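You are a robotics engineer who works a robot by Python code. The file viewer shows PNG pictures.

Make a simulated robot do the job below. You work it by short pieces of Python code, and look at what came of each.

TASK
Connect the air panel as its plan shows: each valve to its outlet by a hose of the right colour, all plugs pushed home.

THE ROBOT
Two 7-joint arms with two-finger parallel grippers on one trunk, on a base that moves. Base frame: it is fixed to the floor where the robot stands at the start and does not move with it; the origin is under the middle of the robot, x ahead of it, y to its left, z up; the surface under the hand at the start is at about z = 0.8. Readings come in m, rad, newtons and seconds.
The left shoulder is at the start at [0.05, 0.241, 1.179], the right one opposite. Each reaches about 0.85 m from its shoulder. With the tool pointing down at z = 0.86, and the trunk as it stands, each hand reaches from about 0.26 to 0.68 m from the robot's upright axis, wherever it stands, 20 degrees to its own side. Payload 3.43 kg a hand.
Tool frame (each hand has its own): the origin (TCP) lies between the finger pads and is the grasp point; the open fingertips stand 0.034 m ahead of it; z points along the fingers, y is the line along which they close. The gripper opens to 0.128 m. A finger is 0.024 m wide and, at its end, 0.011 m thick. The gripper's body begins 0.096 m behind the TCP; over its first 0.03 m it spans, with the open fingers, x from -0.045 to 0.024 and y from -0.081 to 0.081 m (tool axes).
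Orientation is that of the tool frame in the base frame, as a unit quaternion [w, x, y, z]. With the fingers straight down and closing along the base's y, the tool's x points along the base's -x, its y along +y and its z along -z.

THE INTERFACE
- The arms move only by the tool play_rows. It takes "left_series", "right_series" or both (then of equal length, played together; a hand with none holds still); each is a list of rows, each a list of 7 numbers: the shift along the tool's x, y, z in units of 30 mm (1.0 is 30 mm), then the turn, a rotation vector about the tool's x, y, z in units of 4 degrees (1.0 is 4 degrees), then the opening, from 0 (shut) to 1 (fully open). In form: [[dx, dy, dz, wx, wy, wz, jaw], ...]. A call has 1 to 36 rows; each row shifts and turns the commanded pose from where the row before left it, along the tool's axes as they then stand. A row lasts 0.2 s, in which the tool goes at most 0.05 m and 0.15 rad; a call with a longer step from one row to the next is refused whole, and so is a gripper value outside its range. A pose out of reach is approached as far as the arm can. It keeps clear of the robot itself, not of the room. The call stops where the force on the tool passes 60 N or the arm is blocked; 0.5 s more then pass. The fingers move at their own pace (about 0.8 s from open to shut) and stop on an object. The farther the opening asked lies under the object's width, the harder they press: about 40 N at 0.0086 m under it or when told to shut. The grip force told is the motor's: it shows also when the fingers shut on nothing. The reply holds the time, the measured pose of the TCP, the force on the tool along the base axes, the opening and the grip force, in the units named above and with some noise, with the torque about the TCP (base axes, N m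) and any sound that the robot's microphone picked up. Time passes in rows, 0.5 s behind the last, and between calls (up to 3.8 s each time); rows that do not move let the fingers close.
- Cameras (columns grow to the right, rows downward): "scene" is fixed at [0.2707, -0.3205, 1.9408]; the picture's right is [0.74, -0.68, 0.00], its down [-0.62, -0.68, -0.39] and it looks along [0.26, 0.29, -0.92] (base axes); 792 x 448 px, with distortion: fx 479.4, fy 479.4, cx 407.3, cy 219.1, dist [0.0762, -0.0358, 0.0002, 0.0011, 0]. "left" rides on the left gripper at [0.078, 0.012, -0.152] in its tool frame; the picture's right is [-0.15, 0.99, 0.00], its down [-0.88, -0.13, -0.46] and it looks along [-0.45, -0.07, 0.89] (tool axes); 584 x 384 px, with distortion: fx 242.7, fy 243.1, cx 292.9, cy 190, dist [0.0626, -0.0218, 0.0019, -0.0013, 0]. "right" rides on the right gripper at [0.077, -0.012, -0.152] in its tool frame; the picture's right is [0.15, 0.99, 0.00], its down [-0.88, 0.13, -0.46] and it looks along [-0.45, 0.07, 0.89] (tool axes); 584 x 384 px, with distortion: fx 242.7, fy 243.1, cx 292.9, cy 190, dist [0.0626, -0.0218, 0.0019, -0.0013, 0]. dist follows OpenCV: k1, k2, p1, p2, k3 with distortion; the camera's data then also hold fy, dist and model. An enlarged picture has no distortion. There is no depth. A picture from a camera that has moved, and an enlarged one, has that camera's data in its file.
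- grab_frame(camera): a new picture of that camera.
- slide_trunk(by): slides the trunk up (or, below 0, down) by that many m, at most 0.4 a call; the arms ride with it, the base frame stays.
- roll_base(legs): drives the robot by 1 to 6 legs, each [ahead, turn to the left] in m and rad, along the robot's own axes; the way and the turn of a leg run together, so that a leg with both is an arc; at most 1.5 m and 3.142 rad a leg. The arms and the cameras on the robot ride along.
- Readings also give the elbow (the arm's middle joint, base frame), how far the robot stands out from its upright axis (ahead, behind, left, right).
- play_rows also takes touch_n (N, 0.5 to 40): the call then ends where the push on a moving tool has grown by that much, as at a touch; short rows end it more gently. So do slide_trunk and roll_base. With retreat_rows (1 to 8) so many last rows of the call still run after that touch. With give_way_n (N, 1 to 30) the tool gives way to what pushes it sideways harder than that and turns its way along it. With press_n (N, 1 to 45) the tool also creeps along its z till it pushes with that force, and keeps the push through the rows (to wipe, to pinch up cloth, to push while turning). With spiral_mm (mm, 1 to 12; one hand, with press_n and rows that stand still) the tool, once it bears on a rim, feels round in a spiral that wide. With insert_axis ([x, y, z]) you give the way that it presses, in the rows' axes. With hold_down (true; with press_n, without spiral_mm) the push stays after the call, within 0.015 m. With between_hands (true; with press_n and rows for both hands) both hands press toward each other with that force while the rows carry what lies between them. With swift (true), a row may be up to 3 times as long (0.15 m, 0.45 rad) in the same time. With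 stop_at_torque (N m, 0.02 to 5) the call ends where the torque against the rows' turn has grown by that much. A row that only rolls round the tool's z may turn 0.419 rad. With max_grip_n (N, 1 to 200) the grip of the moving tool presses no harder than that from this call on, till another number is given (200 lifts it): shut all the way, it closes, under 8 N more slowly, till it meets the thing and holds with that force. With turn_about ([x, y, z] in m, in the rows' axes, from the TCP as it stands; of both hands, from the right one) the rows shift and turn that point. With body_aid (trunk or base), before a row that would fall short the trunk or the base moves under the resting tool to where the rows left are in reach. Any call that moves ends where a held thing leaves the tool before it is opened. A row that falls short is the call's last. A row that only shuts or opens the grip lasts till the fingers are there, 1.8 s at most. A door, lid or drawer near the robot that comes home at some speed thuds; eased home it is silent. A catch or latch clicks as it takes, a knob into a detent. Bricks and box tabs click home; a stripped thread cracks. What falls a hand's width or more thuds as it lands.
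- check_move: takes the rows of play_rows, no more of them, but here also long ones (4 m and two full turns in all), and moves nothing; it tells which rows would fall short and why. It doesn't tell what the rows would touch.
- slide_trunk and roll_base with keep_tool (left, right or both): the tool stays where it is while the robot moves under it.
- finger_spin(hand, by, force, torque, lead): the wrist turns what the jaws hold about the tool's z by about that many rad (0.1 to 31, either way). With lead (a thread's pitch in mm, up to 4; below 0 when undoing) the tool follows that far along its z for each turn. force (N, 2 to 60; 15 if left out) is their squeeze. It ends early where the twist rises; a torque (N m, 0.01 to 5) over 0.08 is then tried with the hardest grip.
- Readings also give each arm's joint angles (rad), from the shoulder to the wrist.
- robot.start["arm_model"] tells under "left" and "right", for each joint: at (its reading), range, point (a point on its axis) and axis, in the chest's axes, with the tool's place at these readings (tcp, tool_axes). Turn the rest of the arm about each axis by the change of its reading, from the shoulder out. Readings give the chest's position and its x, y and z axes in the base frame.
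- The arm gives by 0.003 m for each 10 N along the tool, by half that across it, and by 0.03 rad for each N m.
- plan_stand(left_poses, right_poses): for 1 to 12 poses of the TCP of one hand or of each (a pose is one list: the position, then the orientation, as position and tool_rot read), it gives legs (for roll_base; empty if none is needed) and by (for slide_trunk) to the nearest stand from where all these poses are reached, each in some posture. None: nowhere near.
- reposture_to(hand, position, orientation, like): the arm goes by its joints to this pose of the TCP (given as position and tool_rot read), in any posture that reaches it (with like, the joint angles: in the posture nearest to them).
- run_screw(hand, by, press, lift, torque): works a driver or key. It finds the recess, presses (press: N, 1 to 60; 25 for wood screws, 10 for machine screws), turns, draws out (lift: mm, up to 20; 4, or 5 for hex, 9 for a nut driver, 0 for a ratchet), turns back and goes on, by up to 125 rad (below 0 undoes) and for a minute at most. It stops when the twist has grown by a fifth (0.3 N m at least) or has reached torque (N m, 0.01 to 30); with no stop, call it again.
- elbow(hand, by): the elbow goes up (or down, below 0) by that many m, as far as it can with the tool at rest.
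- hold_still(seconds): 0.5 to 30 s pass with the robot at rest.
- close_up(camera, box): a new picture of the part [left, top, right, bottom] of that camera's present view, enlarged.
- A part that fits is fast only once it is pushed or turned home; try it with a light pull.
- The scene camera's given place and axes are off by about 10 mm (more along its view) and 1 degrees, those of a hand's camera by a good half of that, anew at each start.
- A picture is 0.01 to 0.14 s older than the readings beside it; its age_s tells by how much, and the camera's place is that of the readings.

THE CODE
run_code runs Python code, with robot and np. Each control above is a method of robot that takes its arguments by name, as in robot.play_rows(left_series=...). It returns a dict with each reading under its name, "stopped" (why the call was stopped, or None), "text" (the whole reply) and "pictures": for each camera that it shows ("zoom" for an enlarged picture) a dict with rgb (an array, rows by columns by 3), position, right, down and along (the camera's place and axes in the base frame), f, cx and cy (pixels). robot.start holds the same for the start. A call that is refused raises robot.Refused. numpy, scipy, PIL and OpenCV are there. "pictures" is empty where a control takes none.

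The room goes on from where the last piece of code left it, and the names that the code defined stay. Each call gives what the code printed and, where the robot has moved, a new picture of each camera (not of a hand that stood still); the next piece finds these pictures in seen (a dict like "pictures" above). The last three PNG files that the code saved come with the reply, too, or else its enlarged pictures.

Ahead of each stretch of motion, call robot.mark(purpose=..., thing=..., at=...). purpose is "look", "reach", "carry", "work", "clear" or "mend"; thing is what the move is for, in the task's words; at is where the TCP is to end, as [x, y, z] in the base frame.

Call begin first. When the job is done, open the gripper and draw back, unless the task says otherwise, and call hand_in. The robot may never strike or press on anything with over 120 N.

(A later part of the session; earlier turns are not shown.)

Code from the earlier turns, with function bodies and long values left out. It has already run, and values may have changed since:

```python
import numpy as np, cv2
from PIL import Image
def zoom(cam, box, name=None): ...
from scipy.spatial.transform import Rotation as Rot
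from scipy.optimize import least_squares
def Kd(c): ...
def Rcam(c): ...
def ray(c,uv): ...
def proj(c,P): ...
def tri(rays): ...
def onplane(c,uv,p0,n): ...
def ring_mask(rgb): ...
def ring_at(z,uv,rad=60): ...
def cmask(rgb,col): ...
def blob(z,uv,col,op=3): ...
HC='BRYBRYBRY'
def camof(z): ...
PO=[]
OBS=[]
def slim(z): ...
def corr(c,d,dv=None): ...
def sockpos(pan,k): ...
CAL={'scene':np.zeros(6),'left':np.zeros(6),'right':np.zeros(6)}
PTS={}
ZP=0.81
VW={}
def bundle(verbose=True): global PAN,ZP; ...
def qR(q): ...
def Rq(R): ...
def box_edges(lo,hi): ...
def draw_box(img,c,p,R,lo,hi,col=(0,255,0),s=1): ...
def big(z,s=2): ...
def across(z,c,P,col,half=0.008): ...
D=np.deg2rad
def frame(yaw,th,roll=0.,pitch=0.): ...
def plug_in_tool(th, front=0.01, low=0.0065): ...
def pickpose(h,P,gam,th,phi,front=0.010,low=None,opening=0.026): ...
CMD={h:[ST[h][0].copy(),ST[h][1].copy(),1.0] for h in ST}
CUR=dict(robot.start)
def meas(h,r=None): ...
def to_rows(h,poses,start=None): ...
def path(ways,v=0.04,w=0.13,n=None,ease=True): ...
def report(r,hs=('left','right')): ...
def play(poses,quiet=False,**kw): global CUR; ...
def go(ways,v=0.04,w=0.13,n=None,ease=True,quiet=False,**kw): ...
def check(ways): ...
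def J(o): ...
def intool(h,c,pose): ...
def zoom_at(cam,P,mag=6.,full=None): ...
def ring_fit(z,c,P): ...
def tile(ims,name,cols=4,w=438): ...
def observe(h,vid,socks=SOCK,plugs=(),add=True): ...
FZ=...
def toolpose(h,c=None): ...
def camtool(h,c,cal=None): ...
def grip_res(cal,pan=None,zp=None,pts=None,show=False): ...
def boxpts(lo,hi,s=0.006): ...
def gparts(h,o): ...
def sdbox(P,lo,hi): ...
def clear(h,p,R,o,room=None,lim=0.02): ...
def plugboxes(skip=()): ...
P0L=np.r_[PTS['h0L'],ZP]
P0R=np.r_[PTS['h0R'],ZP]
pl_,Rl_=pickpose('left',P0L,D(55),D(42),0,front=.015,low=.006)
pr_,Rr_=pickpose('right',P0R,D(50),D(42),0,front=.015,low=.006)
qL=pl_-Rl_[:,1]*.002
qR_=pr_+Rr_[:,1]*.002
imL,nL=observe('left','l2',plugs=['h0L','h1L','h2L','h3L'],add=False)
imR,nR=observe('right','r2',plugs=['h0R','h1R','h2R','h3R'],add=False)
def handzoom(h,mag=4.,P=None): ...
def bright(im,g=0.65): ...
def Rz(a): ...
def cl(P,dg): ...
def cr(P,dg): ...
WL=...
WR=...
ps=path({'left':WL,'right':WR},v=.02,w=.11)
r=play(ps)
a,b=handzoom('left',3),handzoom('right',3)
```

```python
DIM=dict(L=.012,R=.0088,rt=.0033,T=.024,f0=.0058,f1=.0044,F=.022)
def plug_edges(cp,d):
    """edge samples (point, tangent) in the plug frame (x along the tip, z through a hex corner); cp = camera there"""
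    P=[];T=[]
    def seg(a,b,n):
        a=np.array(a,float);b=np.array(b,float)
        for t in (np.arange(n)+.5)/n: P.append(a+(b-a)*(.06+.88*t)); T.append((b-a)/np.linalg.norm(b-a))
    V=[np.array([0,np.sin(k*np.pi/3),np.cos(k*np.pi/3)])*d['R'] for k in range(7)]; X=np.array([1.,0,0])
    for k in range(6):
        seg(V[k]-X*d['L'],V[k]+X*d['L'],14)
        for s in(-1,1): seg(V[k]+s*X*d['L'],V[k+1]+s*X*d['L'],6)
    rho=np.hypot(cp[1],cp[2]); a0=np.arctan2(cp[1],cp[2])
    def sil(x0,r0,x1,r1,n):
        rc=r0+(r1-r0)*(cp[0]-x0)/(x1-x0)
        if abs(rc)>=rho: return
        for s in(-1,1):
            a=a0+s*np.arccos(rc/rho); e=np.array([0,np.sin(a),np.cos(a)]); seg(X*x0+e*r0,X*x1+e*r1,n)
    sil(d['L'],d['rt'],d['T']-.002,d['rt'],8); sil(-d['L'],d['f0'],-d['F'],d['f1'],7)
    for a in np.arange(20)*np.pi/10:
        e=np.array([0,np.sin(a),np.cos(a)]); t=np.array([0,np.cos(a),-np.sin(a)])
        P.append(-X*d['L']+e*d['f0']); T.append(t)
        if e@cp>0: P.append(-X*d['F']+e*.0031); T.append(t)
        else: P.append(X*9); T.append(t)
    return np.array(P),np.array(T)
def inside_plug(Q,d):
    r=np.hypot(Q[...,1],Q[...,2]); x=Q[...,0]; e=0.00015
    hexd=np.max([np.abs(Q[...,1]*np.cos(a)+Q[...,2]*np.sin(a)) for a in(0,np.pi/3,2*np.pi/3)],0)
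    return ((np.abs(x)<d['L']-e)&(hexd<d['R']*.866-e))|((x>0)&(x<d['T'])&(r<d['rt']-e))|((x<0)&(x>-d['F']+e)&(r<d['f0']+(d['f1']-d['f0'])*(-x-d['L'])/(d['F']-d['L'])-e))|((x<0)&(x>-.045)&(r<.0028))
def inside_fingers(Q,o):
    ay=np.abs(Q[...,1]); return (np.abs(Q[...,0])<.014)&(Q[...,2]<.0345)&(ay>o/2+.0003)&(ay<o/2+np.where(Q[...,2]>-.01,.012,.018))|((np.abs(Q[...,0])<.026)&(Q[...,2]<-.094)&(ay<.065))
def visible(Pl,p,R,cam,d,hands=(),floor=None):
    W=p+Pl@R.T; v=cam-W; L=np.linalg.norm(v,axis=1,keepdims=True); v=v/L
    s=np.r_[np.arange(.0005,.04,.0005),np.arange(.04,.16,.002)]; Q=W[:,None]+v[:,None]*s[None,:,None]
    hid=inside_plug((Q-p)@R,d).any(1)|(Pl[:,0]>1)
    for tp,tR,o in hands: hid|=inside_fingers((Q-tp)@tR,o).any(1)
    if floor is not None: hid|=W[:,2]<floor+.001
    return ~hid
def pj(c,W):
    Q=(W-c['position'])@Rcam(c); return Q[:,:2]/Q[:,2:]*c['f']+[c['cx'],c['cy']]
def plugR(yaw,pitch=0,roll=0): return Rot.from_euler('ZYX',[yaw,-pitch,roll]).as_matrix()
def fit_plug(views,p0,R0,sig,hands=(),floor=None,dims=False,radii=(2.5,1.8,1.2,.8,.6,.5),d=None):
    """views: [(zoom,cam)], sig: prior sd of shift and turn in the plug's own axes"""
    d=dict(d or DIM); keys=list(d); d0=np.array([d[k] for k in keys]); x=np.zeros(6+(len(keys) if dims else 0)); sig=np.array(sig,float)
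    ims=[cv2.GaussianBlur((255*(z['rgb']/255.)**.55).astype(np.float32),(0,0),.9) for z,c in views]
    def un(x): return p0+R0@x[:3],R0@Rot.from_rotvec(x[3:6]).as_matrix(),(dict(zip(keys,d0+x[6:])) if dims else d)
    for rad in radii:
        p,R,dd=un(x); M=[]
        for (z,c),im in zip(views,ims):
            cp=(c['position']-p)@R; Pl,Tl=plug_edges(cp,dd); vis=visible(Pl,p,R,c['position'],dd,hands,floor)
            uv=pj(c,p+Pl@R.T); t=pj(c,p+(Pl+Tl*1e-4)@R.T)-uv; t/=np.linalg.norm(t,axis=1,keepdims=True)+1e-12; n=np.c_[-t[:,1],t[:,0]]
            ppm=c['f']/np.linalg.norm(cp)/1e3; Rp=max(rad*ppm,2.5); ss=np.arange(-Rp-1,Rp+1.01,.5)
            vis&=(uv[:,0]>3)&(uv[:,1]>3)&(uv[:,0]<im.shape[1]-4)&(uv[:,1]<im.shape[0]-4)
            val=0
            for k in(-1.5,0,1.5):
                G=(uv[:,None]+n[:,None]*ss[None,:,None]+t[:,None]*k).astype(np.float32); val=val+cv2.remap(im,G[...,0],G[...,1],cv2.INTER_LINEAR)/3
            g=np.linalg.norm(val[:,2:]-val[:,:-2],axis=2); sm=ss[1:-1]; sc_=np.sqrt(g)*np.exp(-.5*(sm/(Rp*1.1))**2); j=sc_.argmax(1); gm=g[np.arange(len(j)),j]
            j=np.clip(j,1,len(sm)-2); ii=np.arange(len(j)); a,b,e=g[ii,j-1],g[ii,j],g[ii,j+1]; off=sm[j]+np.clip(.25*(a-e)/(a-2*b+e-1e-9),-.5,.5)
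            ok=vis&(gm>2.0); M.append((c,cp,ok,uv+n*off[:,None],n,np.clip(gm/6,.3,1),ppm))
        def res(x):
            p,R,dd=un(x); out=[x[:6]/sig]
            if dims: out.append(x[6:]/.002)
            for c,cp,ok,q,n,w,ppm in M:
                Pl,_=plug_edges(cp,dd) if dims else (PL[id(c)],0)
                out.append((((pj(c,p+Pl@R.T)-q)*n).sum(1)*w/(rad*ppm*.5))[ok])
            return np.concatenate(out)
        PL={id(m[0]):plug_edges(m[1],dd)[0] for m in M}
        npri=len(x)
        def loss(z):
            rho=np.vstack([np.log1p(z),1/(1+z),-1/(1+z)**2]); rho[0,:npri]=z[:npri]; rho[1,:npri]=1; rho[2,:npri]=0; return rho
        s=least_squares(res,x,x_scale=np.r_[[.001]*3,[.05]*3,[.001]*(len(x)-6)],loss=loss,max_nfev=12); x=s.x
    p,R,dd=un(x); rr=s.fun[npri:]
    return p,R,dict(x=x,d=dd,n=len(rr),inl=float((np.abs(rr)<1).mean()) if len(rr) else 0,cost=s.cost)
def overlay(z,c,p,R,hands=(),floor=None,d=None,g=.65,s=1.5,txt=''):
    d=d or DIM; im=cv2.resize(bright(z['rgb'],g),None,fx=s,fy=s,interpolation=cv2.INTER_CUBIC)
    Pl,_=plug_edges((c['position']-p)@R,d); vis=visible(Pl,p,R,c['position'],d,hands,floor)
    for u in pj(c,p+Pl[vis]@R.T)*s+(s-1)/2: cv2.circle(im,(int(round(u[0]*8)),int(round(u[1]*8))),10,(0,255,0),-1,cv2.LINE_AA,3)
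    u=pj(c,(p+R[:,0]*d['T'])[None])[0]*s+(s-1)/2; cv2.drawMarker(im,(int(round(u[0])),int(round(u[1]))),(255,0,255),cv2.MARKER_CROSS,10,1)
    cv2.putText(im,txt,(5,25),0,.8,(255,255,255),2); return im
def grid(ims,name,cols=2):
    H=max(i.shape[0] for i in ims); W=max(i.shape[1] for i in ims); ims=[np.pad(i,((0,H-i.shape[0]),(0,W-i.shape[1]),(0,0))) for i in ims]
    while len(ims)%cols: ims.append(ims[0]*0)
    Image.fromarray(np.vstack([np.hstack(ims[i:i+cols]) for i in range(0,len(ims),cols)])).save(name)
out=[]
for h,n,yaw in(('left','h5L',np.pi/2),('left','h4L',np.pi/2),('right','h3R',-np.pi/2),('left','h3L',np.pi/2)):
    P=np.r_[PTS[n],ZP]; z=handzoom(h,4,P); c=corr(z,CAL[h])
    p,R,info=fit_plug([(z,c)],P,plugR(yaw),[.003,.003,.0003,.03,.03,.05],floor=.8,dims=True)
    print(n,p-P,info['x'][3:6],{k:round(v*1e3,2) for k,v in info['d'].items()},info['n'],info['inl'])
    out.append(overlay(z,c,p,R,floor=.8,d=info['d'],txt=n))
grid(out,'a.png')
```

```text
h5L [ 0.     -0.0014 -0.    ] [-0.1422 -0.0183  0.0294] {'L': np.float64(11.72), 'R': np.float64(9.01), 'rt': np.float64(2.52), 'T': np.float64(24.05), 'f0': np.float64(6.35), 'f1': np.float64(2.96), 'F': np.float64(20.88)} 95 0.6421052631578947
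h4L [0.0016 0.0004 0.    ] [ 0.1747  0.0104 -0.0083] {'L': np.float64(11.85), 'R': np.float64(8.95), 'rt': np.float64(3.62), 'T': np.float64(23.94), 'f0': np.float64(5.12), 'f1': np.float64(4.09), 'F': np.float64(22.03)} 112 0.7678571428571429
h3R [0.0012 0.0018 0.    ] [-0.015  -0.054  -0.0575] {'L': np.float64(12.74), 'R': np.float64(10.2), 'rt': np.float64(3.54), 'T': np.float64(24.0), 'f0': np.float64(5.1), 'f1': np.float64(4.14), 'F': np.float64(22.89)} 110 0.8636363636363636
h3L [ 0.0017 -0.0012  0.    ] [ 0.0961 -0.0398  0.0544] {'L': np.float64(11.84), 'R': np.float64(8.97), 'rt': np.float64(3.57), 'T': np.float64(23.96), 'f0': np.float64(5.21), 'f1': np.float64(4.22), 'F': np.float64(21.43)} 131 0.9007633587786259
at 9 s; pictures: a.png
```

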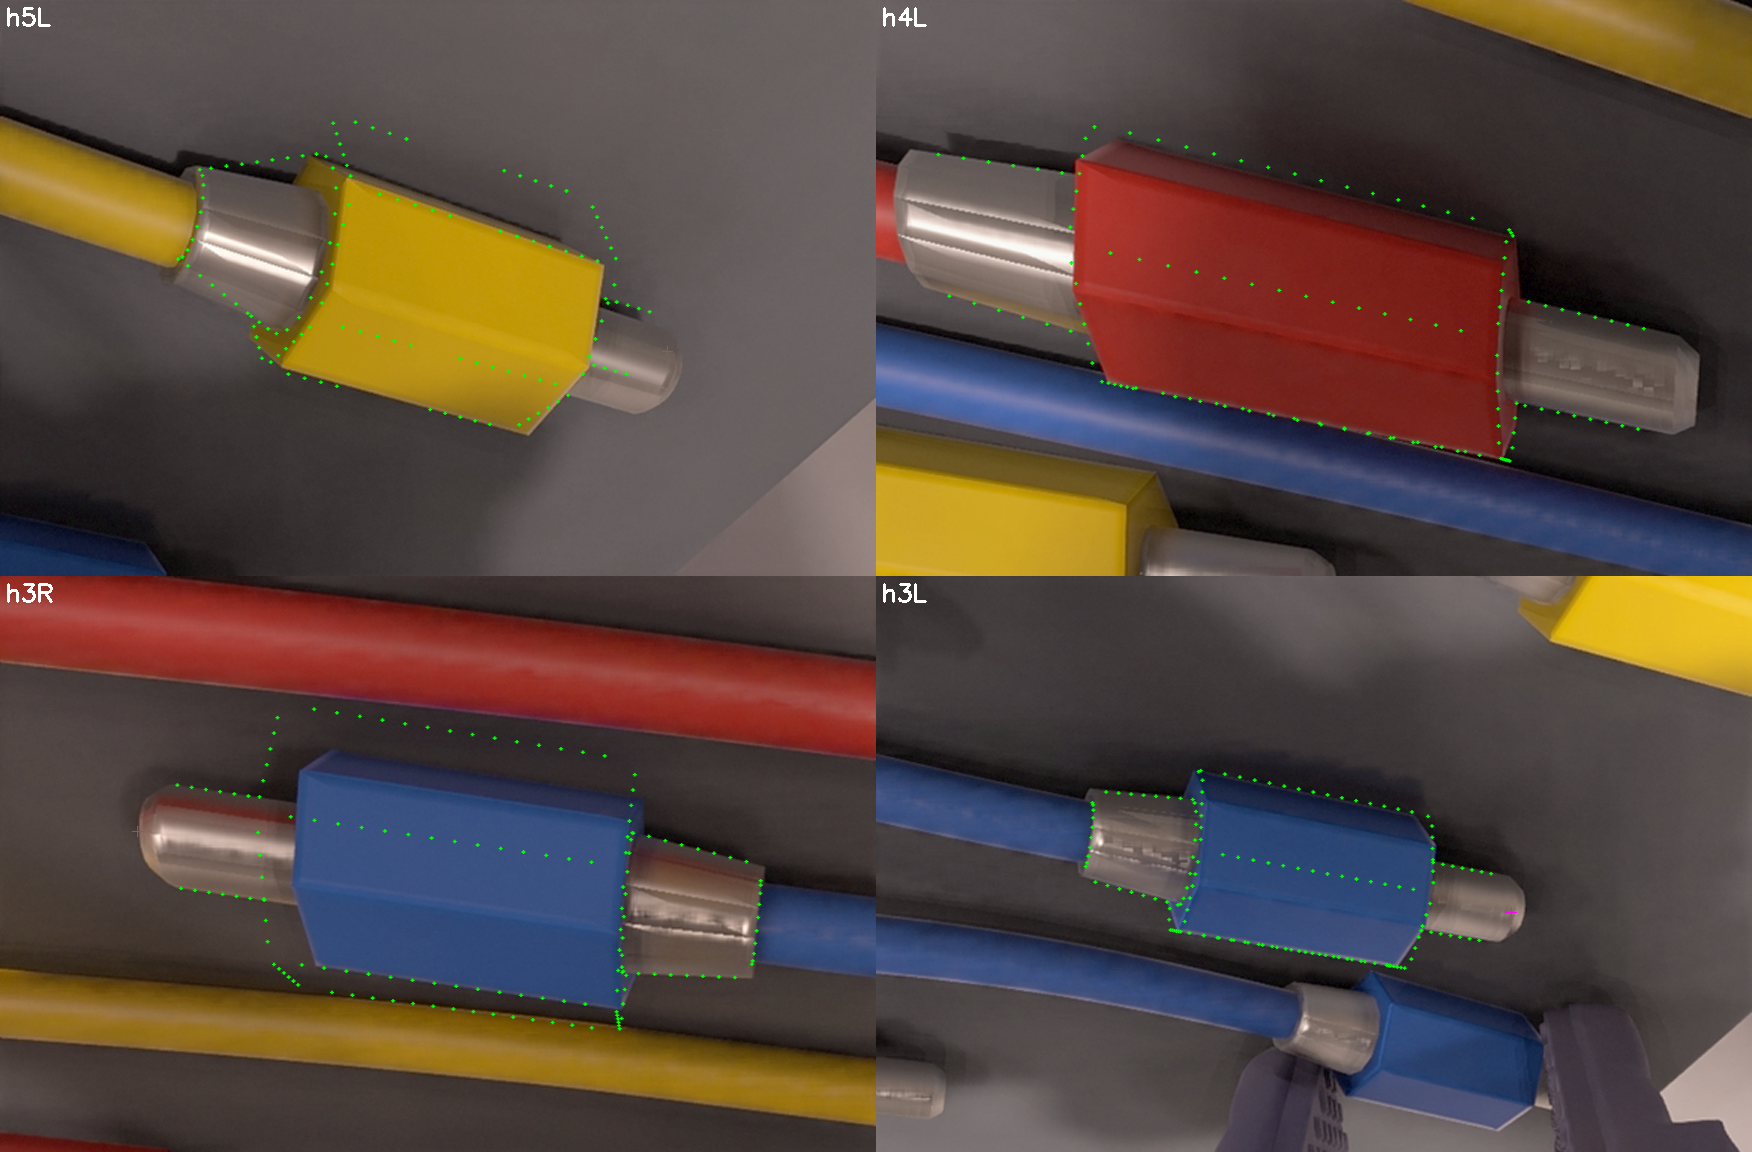

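```python
DIM=dict(L=.012,R=.0082,rt=.0035,T=.024,f0=.0052,f1=.0042,F=.022)
def softmask(rgb,col):
    f=cv2.GaussianBlur(rgb.astype(np.float32),(0,0),.8)+2; r,g,b=f[...,0],f[...,1],f[...,2]
    if col=='B': return np.clip(((b-r)/(b+r)-.15)/.2,0,1)
    if col=='R': return np.clip(((r-g)/(r+g)-.3)/.2,0,1)
    return np.clip(((g-b)/(g+b)-.22)/.25,0,1)*np.clip((g/r-.42)/.08,0,1)
def hexpts(d): return np.array([[s*d['L'],np.sin(k*np.pi/3)*d['R'],np.cos(k*np.pi/3)*d['R']] for s in(-1,1) for k in range(6)])
def coarse(z,c,col,p0,R0,span=.008,yaws=(0,),k=.25):
    """slide the body's outline over the colour mask; the plug keeps its height"""
    m=cv2.resize(softmask(z['rgb'],col),None,fx=k,fy=k,interpolation=cv2.INTER_AREA); best=None
    def score(p,R):
        H=cv2.convexHull(((pj(c,p+hexpts(DIM)@R.T)+.5)*k*16-8).astype(np.int32)); a=np.zeros(m.shape,np.uint8); cv2.fillConvexPoly(a,H,255,cv2.LINE_AA,4)
        b=cv2.dilate(a,np.ones((5,5),np.uint8)); a=a/255.; b=b/255.-a
        return ((m*a).sum()-.5*(m*b).sum())/(a.sum()+1)
    for y in yaws:
        R=Rz(y)@R0
        for dx in np.arange(-span,span+1e-6,.001):
            for dy in np.arange(-span,span+1e-6,.001):
                p=p0+[dx,dy,0]; s=score(p,R)-.002*np.hypot(dx,dy)/span
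                if best is None or s>best[0]: best=(s,p,R)
    return best[1],best[2]
out=[]
for h,n,yaw in(('left','h5L',np.pi/2),('left','h4L',np.pi/2),('right','h3R',-np.pi/2),('left','h3L',np.pi/2)):
    P=np.r_[PTS[n],ZP]; z=handzoom(h,4,P); c=corr(z,CAL[h])
    p,R=coarse(z,c,HC[int(n[1])],P,plugR(yaw,0,np.pi/6),.004)
    p,R,info=fit_plug([(z,c)],p,R,[.002,.002,.002,.02,.03,.03],floor=.8,dims=True,radii=(1.2,.8,.6,.4,.3))
    print(n,p-P,info['x'][3:6],{k:round(float(v)*1e3,2) for k,v in info['d'].items()},info['n'],info['inl'])
    out.append(overlay(z,c,p,R,floor=.8,d=info['d'],txt=n))
grid(out,'a.png')
```

```text
h5L [ 0.0021 -0.0002 -0.0005] [ 0.0169 -0.0099 -0.0056] {'L': 12.05, 'R': 8.05, 'rt': 3.58, 'T': 24.02, 'f0': 5.2, 'f1': 3.95, 'F': 21.72} 126 0.9206349206349206
h4L [ 0.0018  0.0003 -0.0003] [-0.0066  0.0035  0.0009] {'L': 11.97, 'R': 8.07, 'rt': 3.62, 'T': 24.0, 'f0': 5.14, 'f1': 4.1, 'F': 21.99} 112 0.9732142857142857
h3R [ 0.0015  0.003  -0.0003] [ 0.0087 -0.0105 -0.0041] {'L': 11.94, 'R': 8.03, 'rt': 3.59, 'T': 24.01, 'f0': 5.06, 'f1': 4.08, 'F': 21.8} 130 0.9538461538461539
h3L [ 0.0018 -0.0012 -0.0002] [ 0.0151 -0.0008  0.0003] {'L': 11.99, 'R': 8.09, 'rt': 3.59, 'T': 24.0, 'f0': 5.14, 'f1': 4.17, 'F': 21.8} 131 0.8702290076335878
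at 9 s; pictures: a.png
```

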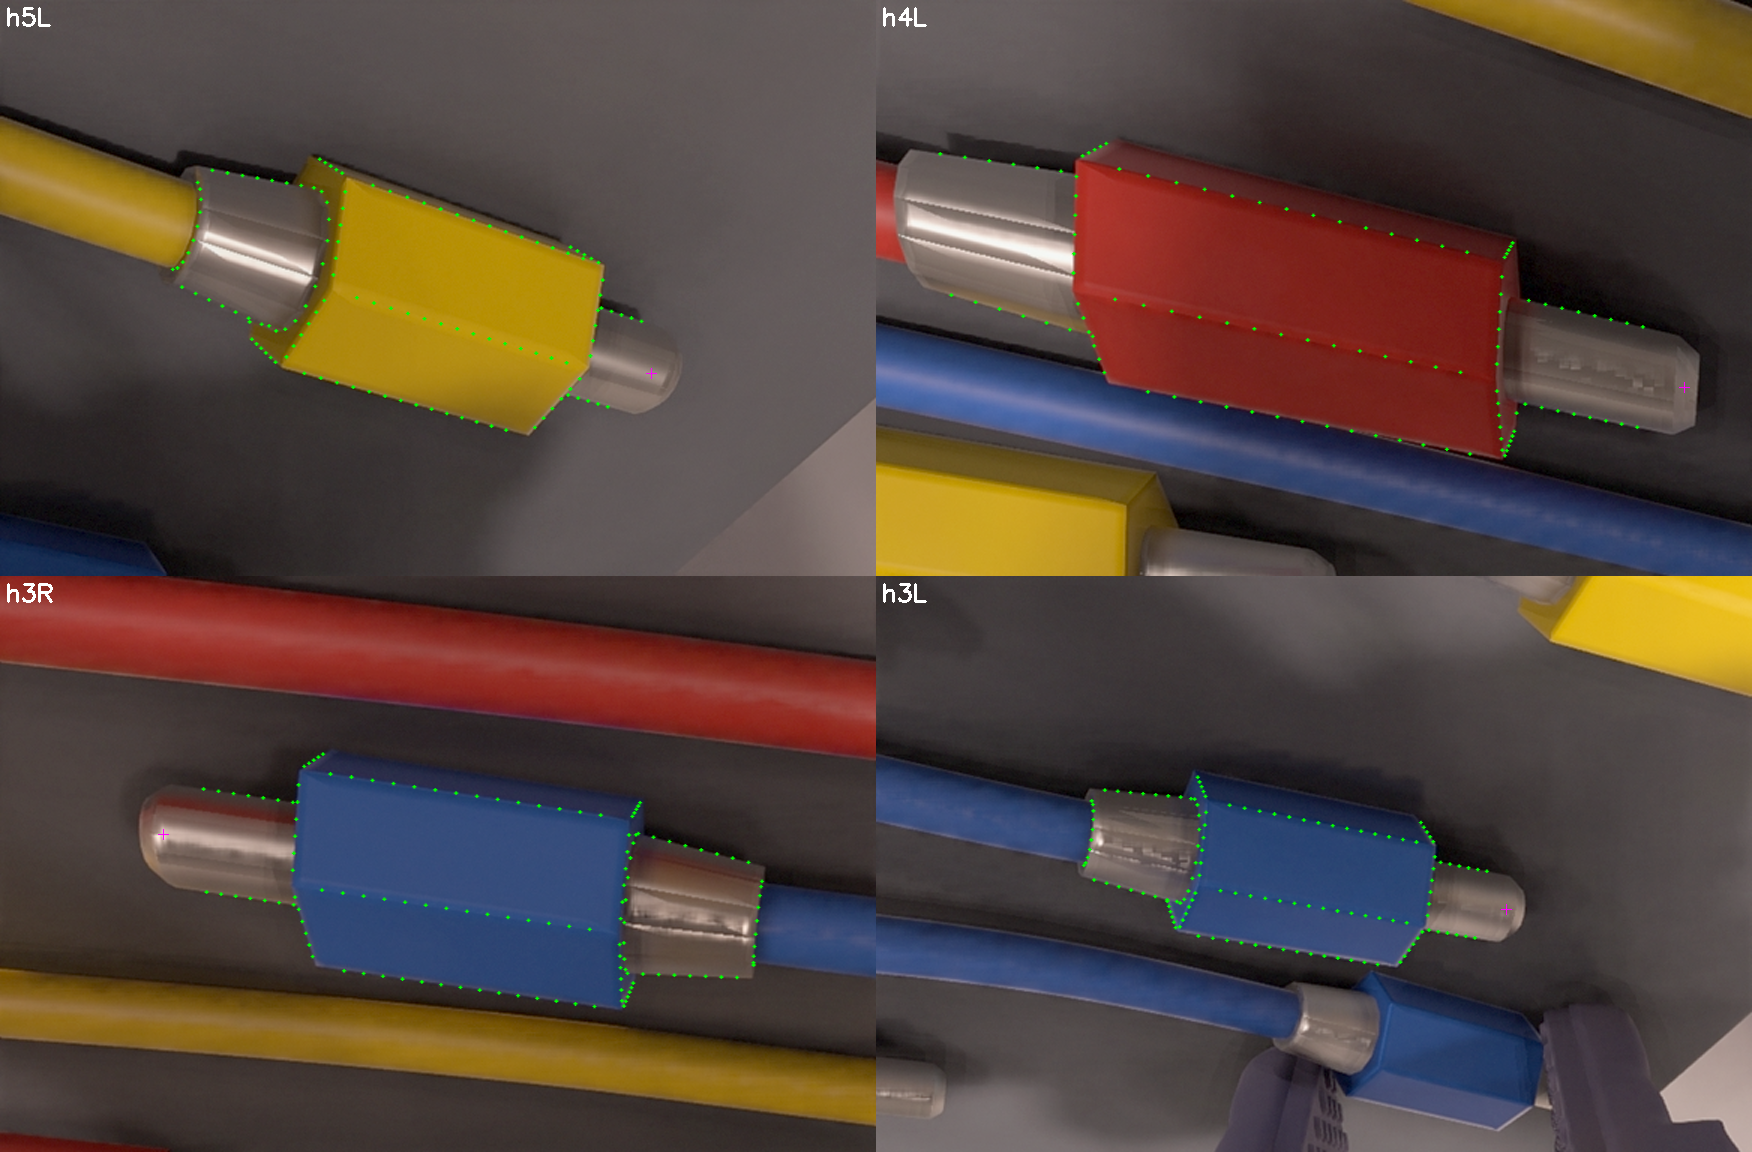

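```python
DIM=dict(L=.012,R=.00808,rt=.0036,T=.025,f0=.00515,f1=.0041,F=.0218)
def yaw_of(n):
    v=PTS0[n]-PTS0[n[:2]+('R' if n[2]=='L' else 'L')]; return np.arctan2(v[1],v[0])
PTS0={k:v.copy() for k,v in PTS.items()}
keep=[o for o in OBS if not(o[3][0]=='h' and o[1] in('s','l0','r0'))]; new=[]
for cam,z,n,uv in PO:
    vid={'scene':'s','left':'l0','right':'r0'}[cam]; c=corr(z,CAL[cam],VW.get(vid)); P=onplane(c,uv,[0,0,ZP],[0,0,1])
    p,R,info=fit_plug([(z,c)],P,plugR(yaw_of(n),0,np.pi/6),[.002,.002,.0001,.01,.01,.01],floor=.8,radii=(1.5,1.,.7,.5))
    u=pj(c,p[None])[0]; d=np.linalg.norm(p-c['position'])
    if info['inl']>.6: new.append((cam,vid,slim(z),n,u,.00025/d))
    else: print('poor',cam,n,info['inl'])
OBS[:]=keep+new
out=[]
def obs_plug(h,vid,n,add=True,mag=4):
    P=np.r_[PTS[n],ZP]; z=handzoom(h,mag,P)
    if z is None: return
    c=corr(z,CAL[h]); hands=[(*toolpose(h),CUR[h+'_opening'])]
    p,R=coarse(z,c,HC[int(n[1])],P,plugR(yaw_of(n),0,np.pi/6),.004)
    p,R,info=fit_plug([(z,c)],p,R,[.002,.002,.001,.02,.02,.03],hands,floor=.8,radii=(1.2,.8,.6,.4))
    print(h,n,np.round((p-P)*1e3,1),np.round(np.rad2deg(info['x'][3:6]),1),info['n'],round(info['inl'],2))
    if add and info['inl']>.75: OBS.append((h,vid,slim(z),n,pj(c,p[None])[0],.00015/np.linalg.norm(p-c['position'])))
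    return overlay(z,c,p,R,hands,.8,s=1,txt=n)
for h,v,n in(('left','l3','h5L'),('left','l3','h4L'),('left','l3','h3L'),('right','r3','h3R'),('right','r3','h2R'),('right','r3','h1R')):
    out.append(obs_plug(h,v,n,add=n!='h1R'))
grid([o for o in out if o is not None],'a.png',3)
bundle(); print(VW)
```

```text
poor right h8L 0.5669291338582677
poor right h3L 0.5476190476190477
poor right h1L 0.5862068965517241
left h5L [ 2.4  0.1 -0.9] [ 0.4 -0.6  0.6] 130 0.89
left h4L [ 1.9  0.2 -0.5] [-0.4 -0.  -0.2] 112 0.97
left h3L [ 1.8 -1.2 -0.2] [ 0.8 -0.   0. ] 132 0.92
right h3R [ 1.8  2.9 -0.6] [ 0.4 -0.4 -0.2] 131 0.94
right h2R [ 2.2  4.1 -0.8] [-1.4 -0.  -0. ] 124 0.79
right h1R [ 3.6  1.4 -2. ] [2.1 0.3 1.6] 126 0.77
rms 0.7115947626006021 bad [('r1', 'h2R', array([ 3.9, -2.6])), ('r0', 'h6L', array([-3.6, -0.6]))]
scene [ 0.0016 -0.0107  0.0156  0.0036 -0.0153 -0.0121] [0.0015 0.0014 0.0014 0.0011 0.0013 0.0009]
left [-0.0014  0.0086  0.0044  0.0115 -0.0105 -0.0037] [0.0003 0.001  0.0005 0.0012 0.0009 0.0008]
right [-0.0064  0.0054  0.004   0.0107 -0.001   0.0082] [0.0007 0.0011 0.0005 0.0013 0.0012 0.0008]
PAN [ 0.5897 -0.0587 -0.0005  0.9264  1.0362  0.0598  0.0002 -0.    ] [0.0005 0.0003 0.0009 0.0011 0.001  0.0001 0.0002 0.0001]
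ZP 0.8093194085268383 0.0012200229236773868
{'l0': array([-0.0002,  0.    ,  0.0001, -0.0001,  0.0005,  0.0003]), 'r0': array([ 0.0002,  0.0003, -0.0005,  0.    , -0.0004, -0.0004]), 'l1': array([ 0.0013,  0.0002, -0.    ,  0.0001, -0.0003, -0.0003]), 'r1': array([ 0.0005,  0.0001, -0.0001,  0.0002, -0.0001,  0.0007]), 'l3': array([-0.0008,  0.0001,  0.0001,  0.    ,  0.0001,  0.0001]), 'r3': array([-0.0008, -0.0014,  0.0004, -0.0004,  0.    , -0.0005])}
at 9 s; pictures: a.png
```

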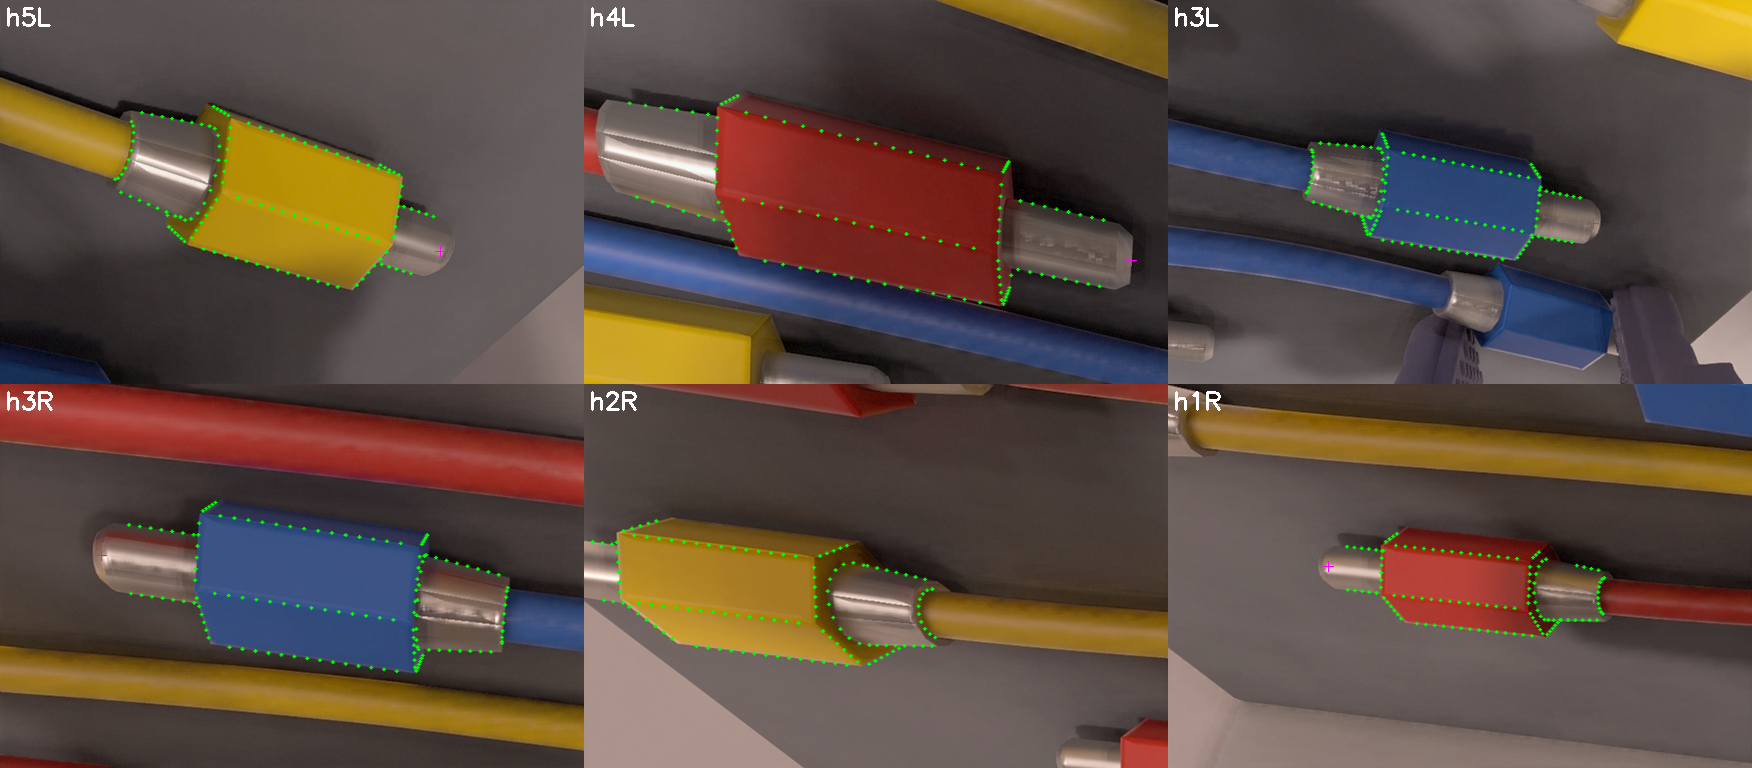

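```python
OBS[:]=[(o[:5]+(o[5]*3.5,) if (o[1] in('l1','r1') and o[3][0]=='h') else o) for o in OBS if not(o[1]=='r3' and o[3]=='h2R')]
bundle(); print(VW)
LOG=[]
def logpose(hs=('left','right')):
    for h in hs:
        tp,tR=toolpose(h); m=meas(h)[0]; LOG.append((h,CMD[h][0].copy(),m,tp))
        print(h,'cam-cmd',np.round((tp-CMD[h][0])*1e3,1),'read-cmd',np.round((m-CMD[h][0])*1e3,1),'rot',np.round(np.rad2deg(Rot.from_matrix(tR@CMD[h][1].T).as_rotvec()),2))
logpose()
def find_plug(h,col,P,yaw,span=.004,yaws=(0,),sig=(.003,.003,.0007,.05,.05,.1),mag=4,txt=''):
    z=handzoom(h,mag,P); c=corr(z,CAL[h]); hands=[(*toolpose(h),CUR[h+'_opening'])]
    p,R=coarse(z,c,col,np.array(P,float),plugR(yaw,0,np.pi/6),span,yaws)
    p,R,info=fit_plug([(z,c)],p,R,sig,hands,floor=ZP-.0072,radii=(1.8,1.2,.8,.6,.4))
    a=R[:,0]; print(h,txt,p,'yaw',round(np.rad2deg(np.arctan2(a[1],a[0])),1),'pitch',round(np.rad2deg(np.arcsin(a[2])),1),'droll',round(np.rad2deg(info['x'][3]),1),info['n'],round(info['inl'],2))
    return p,R,overlay(z,c,p,R,hands,ZP-.0072,txt=txt)
pL,RL_,i1=find_plug('left','B',[.528,.257,ZP],D(85),yaws=D(np.array([-8,0,8])))
pR,RR_,i2=find_plug('right','B',[.572,-.228,ZP],D(-50),yaws=D(np.array([-8,0,8])))
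grid([i1,i2],'a.png')
```

```text
rms 0.49173305492385794 bad []
scene [ 0.0007 -0.0089  0.0156  0.0049 -0.0144 -0.012 ] [0.0016 0.0015 0.0014 0.0011 0.0014 0.0009]
left [-0.0014  0.0076  0.0047  0.0099 -0.0102 -0.0033] [0.0004 0.0011 0.0005 0.0013 0.0009 0.0008]
right [-0.0065  0.0044  0.0043  0.009  -0.0014  0.0087] [0.0007 0.0011 0.0005 0.0013 0.0015 0.0008]
PAN [ 0.5896 -0.0588 -0.0011  0.9259  1.0356  0.0598  0.0001 -0.    ] [0.0005 0.0003 0.0009 0.0011 0.0009 0.0001 0.0002 0.0001]
ZP 0.8084641625534158 0.0012090300107175374
{'l0': array([-0.0003,  0.    ,  0.0001, -0.0001,  0.0006,  0.    ]), 'r0': array([ 0.0003,  0.0005, -0.0007,  0.0001, -0.0003, -0.0002]), 'l1': array([ 0.0009,  0.0001,  0.0003,  0.0001, -0.0004, -0.0001]), 'r1': array([ 0.0001,  0.0001,  0.0001,  0.0002, -0.0002,  0.0003]), 'l3': array([-0.0005,  0.0001,  0.0001,  0.    ,  0.0001,  0.0001]), 'r3': array([-0.0003, -0.0014, -0.0001, -0.0002,  0.0001, -0.0002])}
left cam-cmd [ 1.1 -0.8  1.2] read-cmd [0.9 0.2 1.3] rot [-0.01  0.03  0.05]
right cam-cmd [ 1.6  0.9 -0.7] read-cmd [ 1.   0.1 -0.6] rot [ 0.2  -0.16 -0.08]
left  [0.5291 0.2554 0.8067] yaw 79.5 pitch -0.4 droll 3.1 113 0.71
right  [ 0.5704 -0.2263  0.8082] yaw -45.0 pitch -2.3 droll -3.7 116 0.8
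at 9 s; pictures: a.png
```

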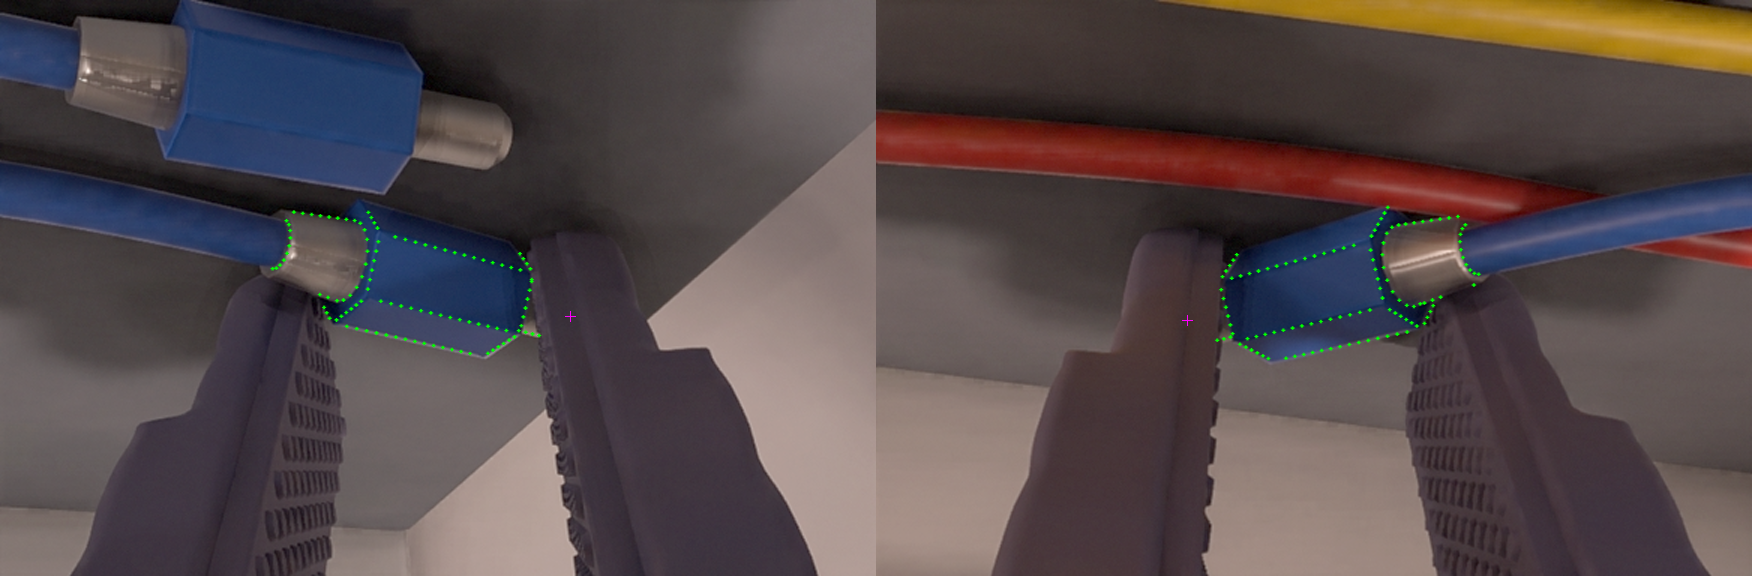

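```python
ZP=0.8078
def pickpose(h,P,yaw,th,phi=0.,front=0.010,low=None,opening=0.026):
    """yaw: heading of the plug's tip; phi: lean toward the robot"""
    sg=1 if h=='left' else -1
    R=frame(yaw,th,-sg*phi)
    if low is None: low=(0.0060-(opening/2+0.009)*np.sin(abs(phi)))/np.cos(phi)
    return np.array(P)-R@plug_in_tool(th,front,low),R
PLp=np.r_[pL[:2],ZP]; PRp=np.r_[pR[:2],ZP]
cL,cR=CMD['left'],CMD['right']
WL=[(cL[0]+[0,0,.0005],cL[1],J(.036)),(*pickpose('left',PLp,D(56),D(36),D(2),front=.013,opening=.036),J(.036)),(*pickpose('left',PLp,D(83),D(30),D(5),opening=.028),J(.028))]
WR=[(cR[0]+[0,0,.0005],cR[1],J(.036)),(*pickpose('right',PRp,D(-23),D(42),front=.013),J(.036)),(*pickpose('right',PRp,D(-47),D(42)),J(.028))]
ps=path({'left':WL[1:],'right':WR[1:]},v=.02,w=.13)
for h in ps:
    ps[h]=[(p,R,J(.036) if i<len(ps[h])-2 else j) for i,(p,R,j) in enumerate(ps[h])]
    print([clear(h,p,R,j*.128,lim=.012) for p,R,j in ps[h]]); print([clear(h,p,R,j*.128,plugboxes(('h0L','h0R')),lim=.004) for p,R,j in ps[h]])
ps['left']=[WL[0]]*2+ps['left']; ps['right']=[WR[0]]*2+ps['right']
robot.mark(purpose='reach',thing='blue hose plugs, square grip',at=WL[-1][0].tolist())
r=play(ps); logpose()
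pL,RL_,i1=find_plug('left','B',PLp,D(83),yaws=D(np.array([-14,-7,0,7,14])))
pR,RR_,i2=find_plug('right','B',PRp,D(-48),yaws=D(np.array([-21,-14,-7,0,7,14])))
grid([i1,i2],'a.png')
```

```text
[{'finger-shelf': 1.3}, {'finger-shelf': 1.5}, {'finger-shelf': 1.7}, {'finger-shelf': 1.8}, {'finger-shelf': 1.7}, {'finger-shelf': 1.6}, {'finger-shelf': 1.5}, {'finger-shelf': 1.6}, {'finger-shelf': 1.6}]
[{}, {}, {}, {}, {}, {'finger-h3Lt': 2.5}, {'finger-h3Lt': -0.1}, {'finger-h3L': 3.7, 'finger-h3Lt': 0.6}, {'finger-h3L': 2.2, 'finger-h3Lt': 2.2}]
[{'finger-shelf': 1.3}, {'finger-shelf': 1.5}, {'finger-shelf': 1.7}, {'finger-shelf': 1.8}, {'finger-shelf': 1.8}, {'finger-shelf': 1.8}, {'finger-shelf': 1.8}, {'finger-shelf': 1.8}, {'finger-shelf': 1.8}]
[{}, {}, {}, {}, {}, {}, {}, {}, {}]
t 12.7 stopped: None
  left [0.5254 0.2383 0.8388] err mm [ 1.1 -0.2 -0.3] rot err deg [0.12 0.01 0.21] F [0.2, -0.4, -0.5] open 0.028 grip 0.1 q [1.552, 0.422, -1.979, 1.477, -1.915, 1.55, -0.531]
  right [ 0.5562 -0.211   0.8343] err mm [ 0.6 -0.5 -0.8] rot err deg [ 0.1  -0.09 -0.04] F [0.1, 0.7, -0.1] open 0.0281 grip 0.0 q [1.264, 0.449, -1.695, 1.588, -2.515, 1.665, -1.075]
  | left joints allow a turn about the tool's z of: [2.443, -3.84]
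  | right joints allow a turn about the tool's z of: [4.363, -2.269]
left cam-cmd [ 0.2 -1.3  0.8] read-cmd [ 1.1 -0.2 -0.3] rot [0.03 0.06 0.2 ]
right cam-cmd [ 0.   0.3 -1.6] read-cmd [ 0.6 -0.5 -0.8] rot [ 0.15 -0.11 -0.05]
left  [0.5255 0.2587 0.8085] yaw 82.9 pitch -4.7 droll -0.4 140 0.71
right  [ 0.5687 -0.2307  0.8078] yaw -67.6 pitch -3.7 droll -3.2 110 0.75
at 13 s; pictures: scene, right, left, a.png
```

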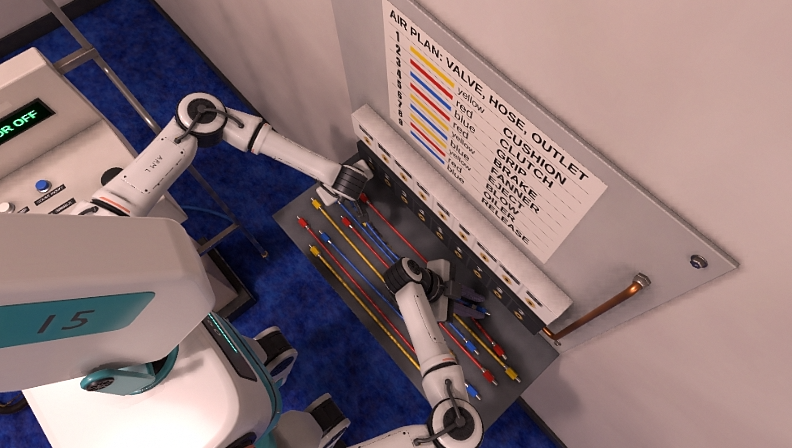

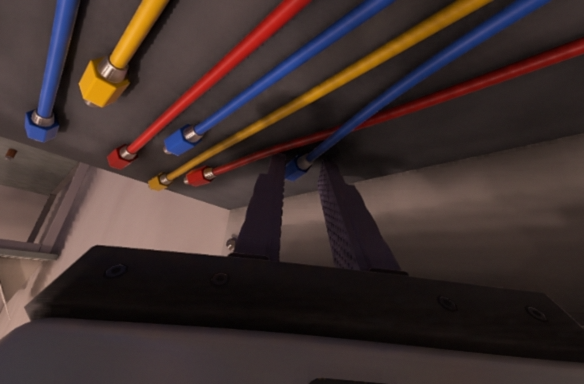

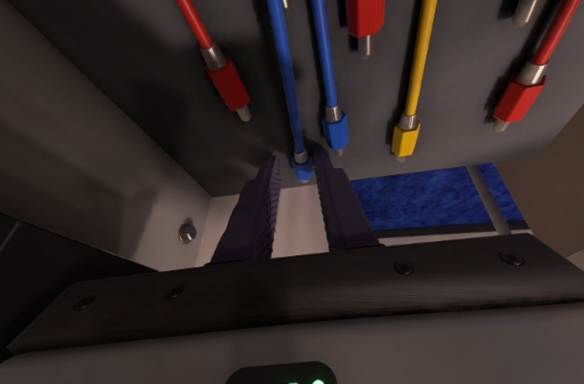

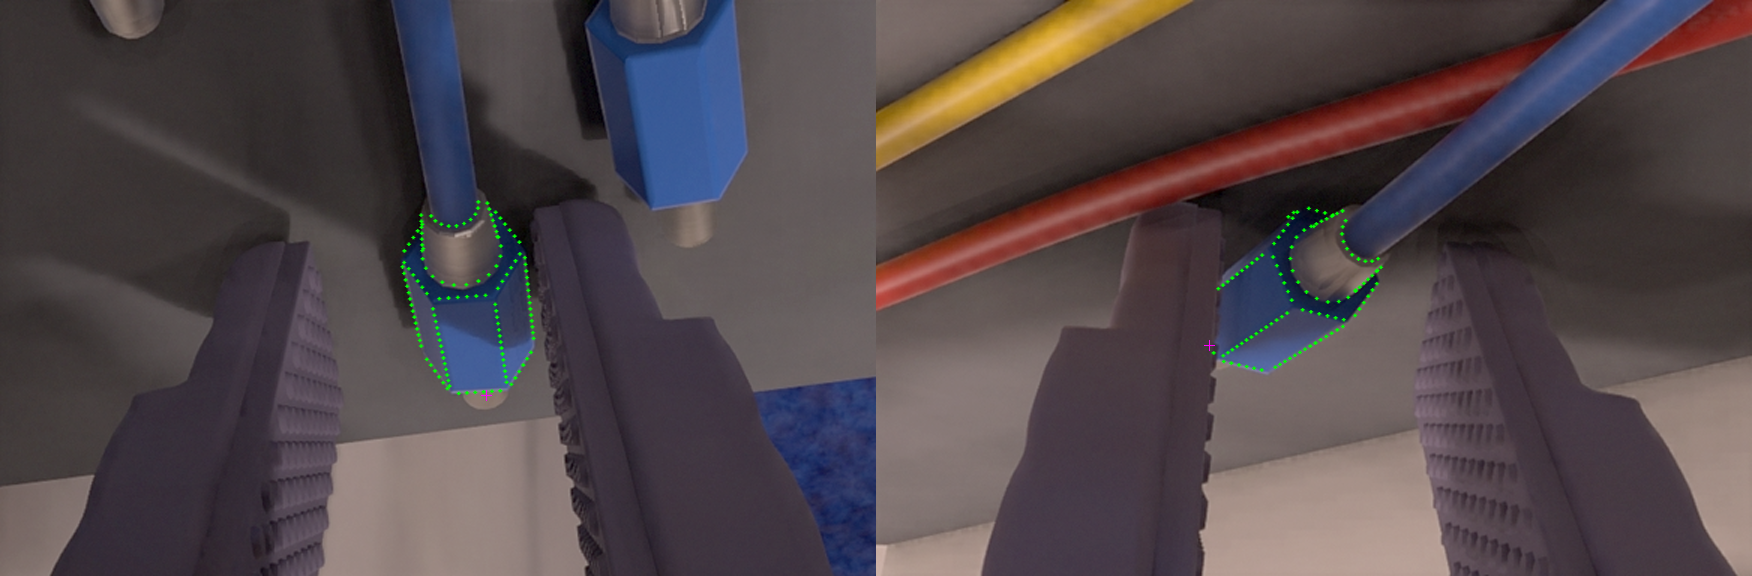

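```python
PLp=np.r_[pL[:2],ZP]; PRp=np.r_[pR[:2],ZP]
gL=pickpose('left',PLp,D(83),D(30),D(3),opening=.021); gR=pickpose('right',PRp+[.0005,0,0],D(-64),D(50),D(4),front=.0105,opening=.021)
print(clear('left',*gL,.021),clear('right',*gR,.021))
ps=path({'left':[(*gL,J(.021))],'right':[(*gR,J(.021))]},v=.02,w=.11)
for h in ps: print([clear(h,p,R,j*.128,lim=.012) for p,R,j in ps[h]])
check({'left':[(*gL,.2)],'right':[(*gR,.2)]})
```

```text
{'finger-shelf': 1.7, 'body-vblock': 12.9} {'finger-shelf': 1.7, 'body-vblock': 5.5}
[{'finger-shelf': 1.6}, {'finger-shelf': 1.7}, {'finger-shelf': 1.7}, {'finger-shelf': 1.7}, {'finger-shelf': 1.7}]
[{'finger-shelf': 1.8}, {'finger-shelf': 1.7}, {'finger-shelf': 1.7, 'body-vblock': 10.4}, {'finger-shelf': 1.7, 'body-vblock': 7.0}, {'finger-shelf': 1.7, 'body-vblock': 5.5}]
every row is in reach
at 13 s; pictures: scene
```

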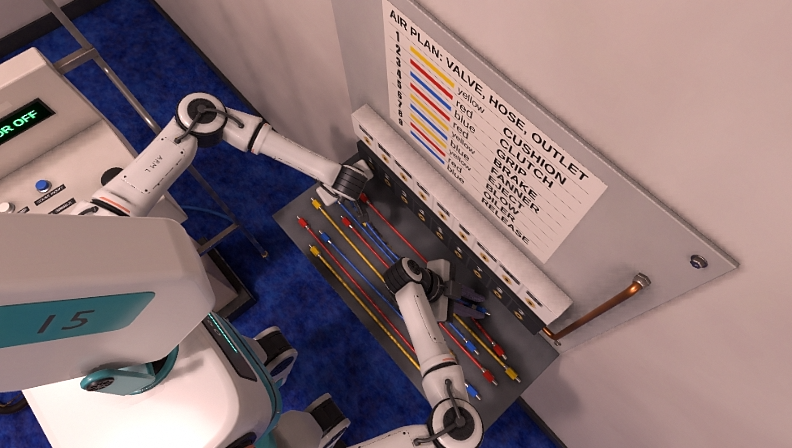

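```python
robot.mark(purpose='reach',thing='blue hose plugs, square grip',at=gR[0].tolist())
for h,g in(('left',gL),('right',gR)): ps[h]=ps[h]+[(*g,J(.021))]+[(*g,0)]*3
r=play(ps,max_grip_n=200); logpose()
def ptool(th,front=.010,low=.005):
    R=frame(0,th); return plug_in_tool(th,front,low),R.T@plugR(0,0,np.pi/6)
def inhand(h,col,th,init=None,rolls=(0,),mag=6,extra=(),txt='',sig=(.003,.0006,.002,.25,.05,.04),radii=(1.5,1.,.7,.5,.35)):
    """plug pose in the tool frame, from the hand's own camera"""
    z=handzoom(h,mag); c=camtool(h,z); o=CUR[h+'_opening']; hands=[(np.zeros(3),np.eye(3),o)]; best=None
    p0,R0=init or ptool(th)
    for ro in rolls:
        for dx,dz in(((0,0),) if init else ((0,0),(.002,0),(-.002,0),(0,.0015),(0,-.0015))):
            p,R,info=fit_plug([(z,c)],p0+R0[:,0]*dx+np.cross(R0[:,0],[0,1,0])*dz,R0@Rot.from_rotvec([ro,0,0]).as_matrix(),sig,hands,radii=radii)
            s=info['inl']*info['n']
            if best is None or s>best[0]: best=(s,p,R,info)
    _,p,R,info=best; F=frame(0,th); a=F@R[:,0]
    print(h,'plug in tool',np.round(p*1e3,1),'vs plan (a,side,up)',np.round(F@(p-ptool(th)[0])*1e3,1),'yaw',round(np.rad2deg(np.arctan2(a[1],a[0])),1),'pitch',round(np.rad2deg(np.arcsin(a[2])),1),'roll',np.round(np.rad2deg(Rot.from_matrix(ptool(th)[1].T@R).as_rotvec()[0]),1),info['n'],round(info['inl'],2))
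    return (p,R),overlay(z,c,p,R,hands,txt=txt)
HL,i1=inhand('left','B',D(30),rolls=(0,D(30))); HR,i2=inhand('right','B',D(50),rolls=(0,D(30)))
grid([i1,i2],'a.png')
```

```text
t 15.3 stopped: None
  left [0.5211 0.2413 0.8381] err mm [-0.7 -0.4 -0.1] rot err deg [0.16 0.01 0.24] F [0.0, -0.1, -0.3] open 0.0143 grip 39.6 q [1.548, 0.422, -1.979, 1.459, -1.894, 1.559, -0.564]
  right [ 0.5583 -0.2114  0.8323] err mm [ 0.9 -0.8 -1.8] rot err deg [-0.01 -0.07 -0.12] F [0.7, 0.9, -0.8] open 0.0141 grip 40.3 q [1.367, 0.243, -1.915, 1.36, -2.354, 1.745, -0.721]
  | left joints allow a turn about the tool's z of: [2.443, -3.84]
  | right joints allow a turn about the tool's z of: [4.014, -2.443]
left cam-cmd [ 1.5 -1.2 -0.4] read-cmd [-0.7 -0.4 -0.1] rot [ 0.06 -0.14  0.22]
right cam-cmd [ 1.5 -0.5 -1.2] read-cmd [ 0.9 -0.8 -1.8] rot [-0.06 -0.07 -0.2 ]
left plug in tool [ 0.1 -0.5 32.4] vs plan (a,side,up) [-1.3 -0.5  2.3] yaw -0.5 pitch -7.5 roll 1.7 108 0.82
right plug in tool [ 3.2  0.7 34.3] vs plan (a,side,up) [0.4 0.7 1.5] yaw -1.8 pitch -2.2 roll -3.2 104 0.86
at 15 s; pictures: scene, right, left, a.png
```

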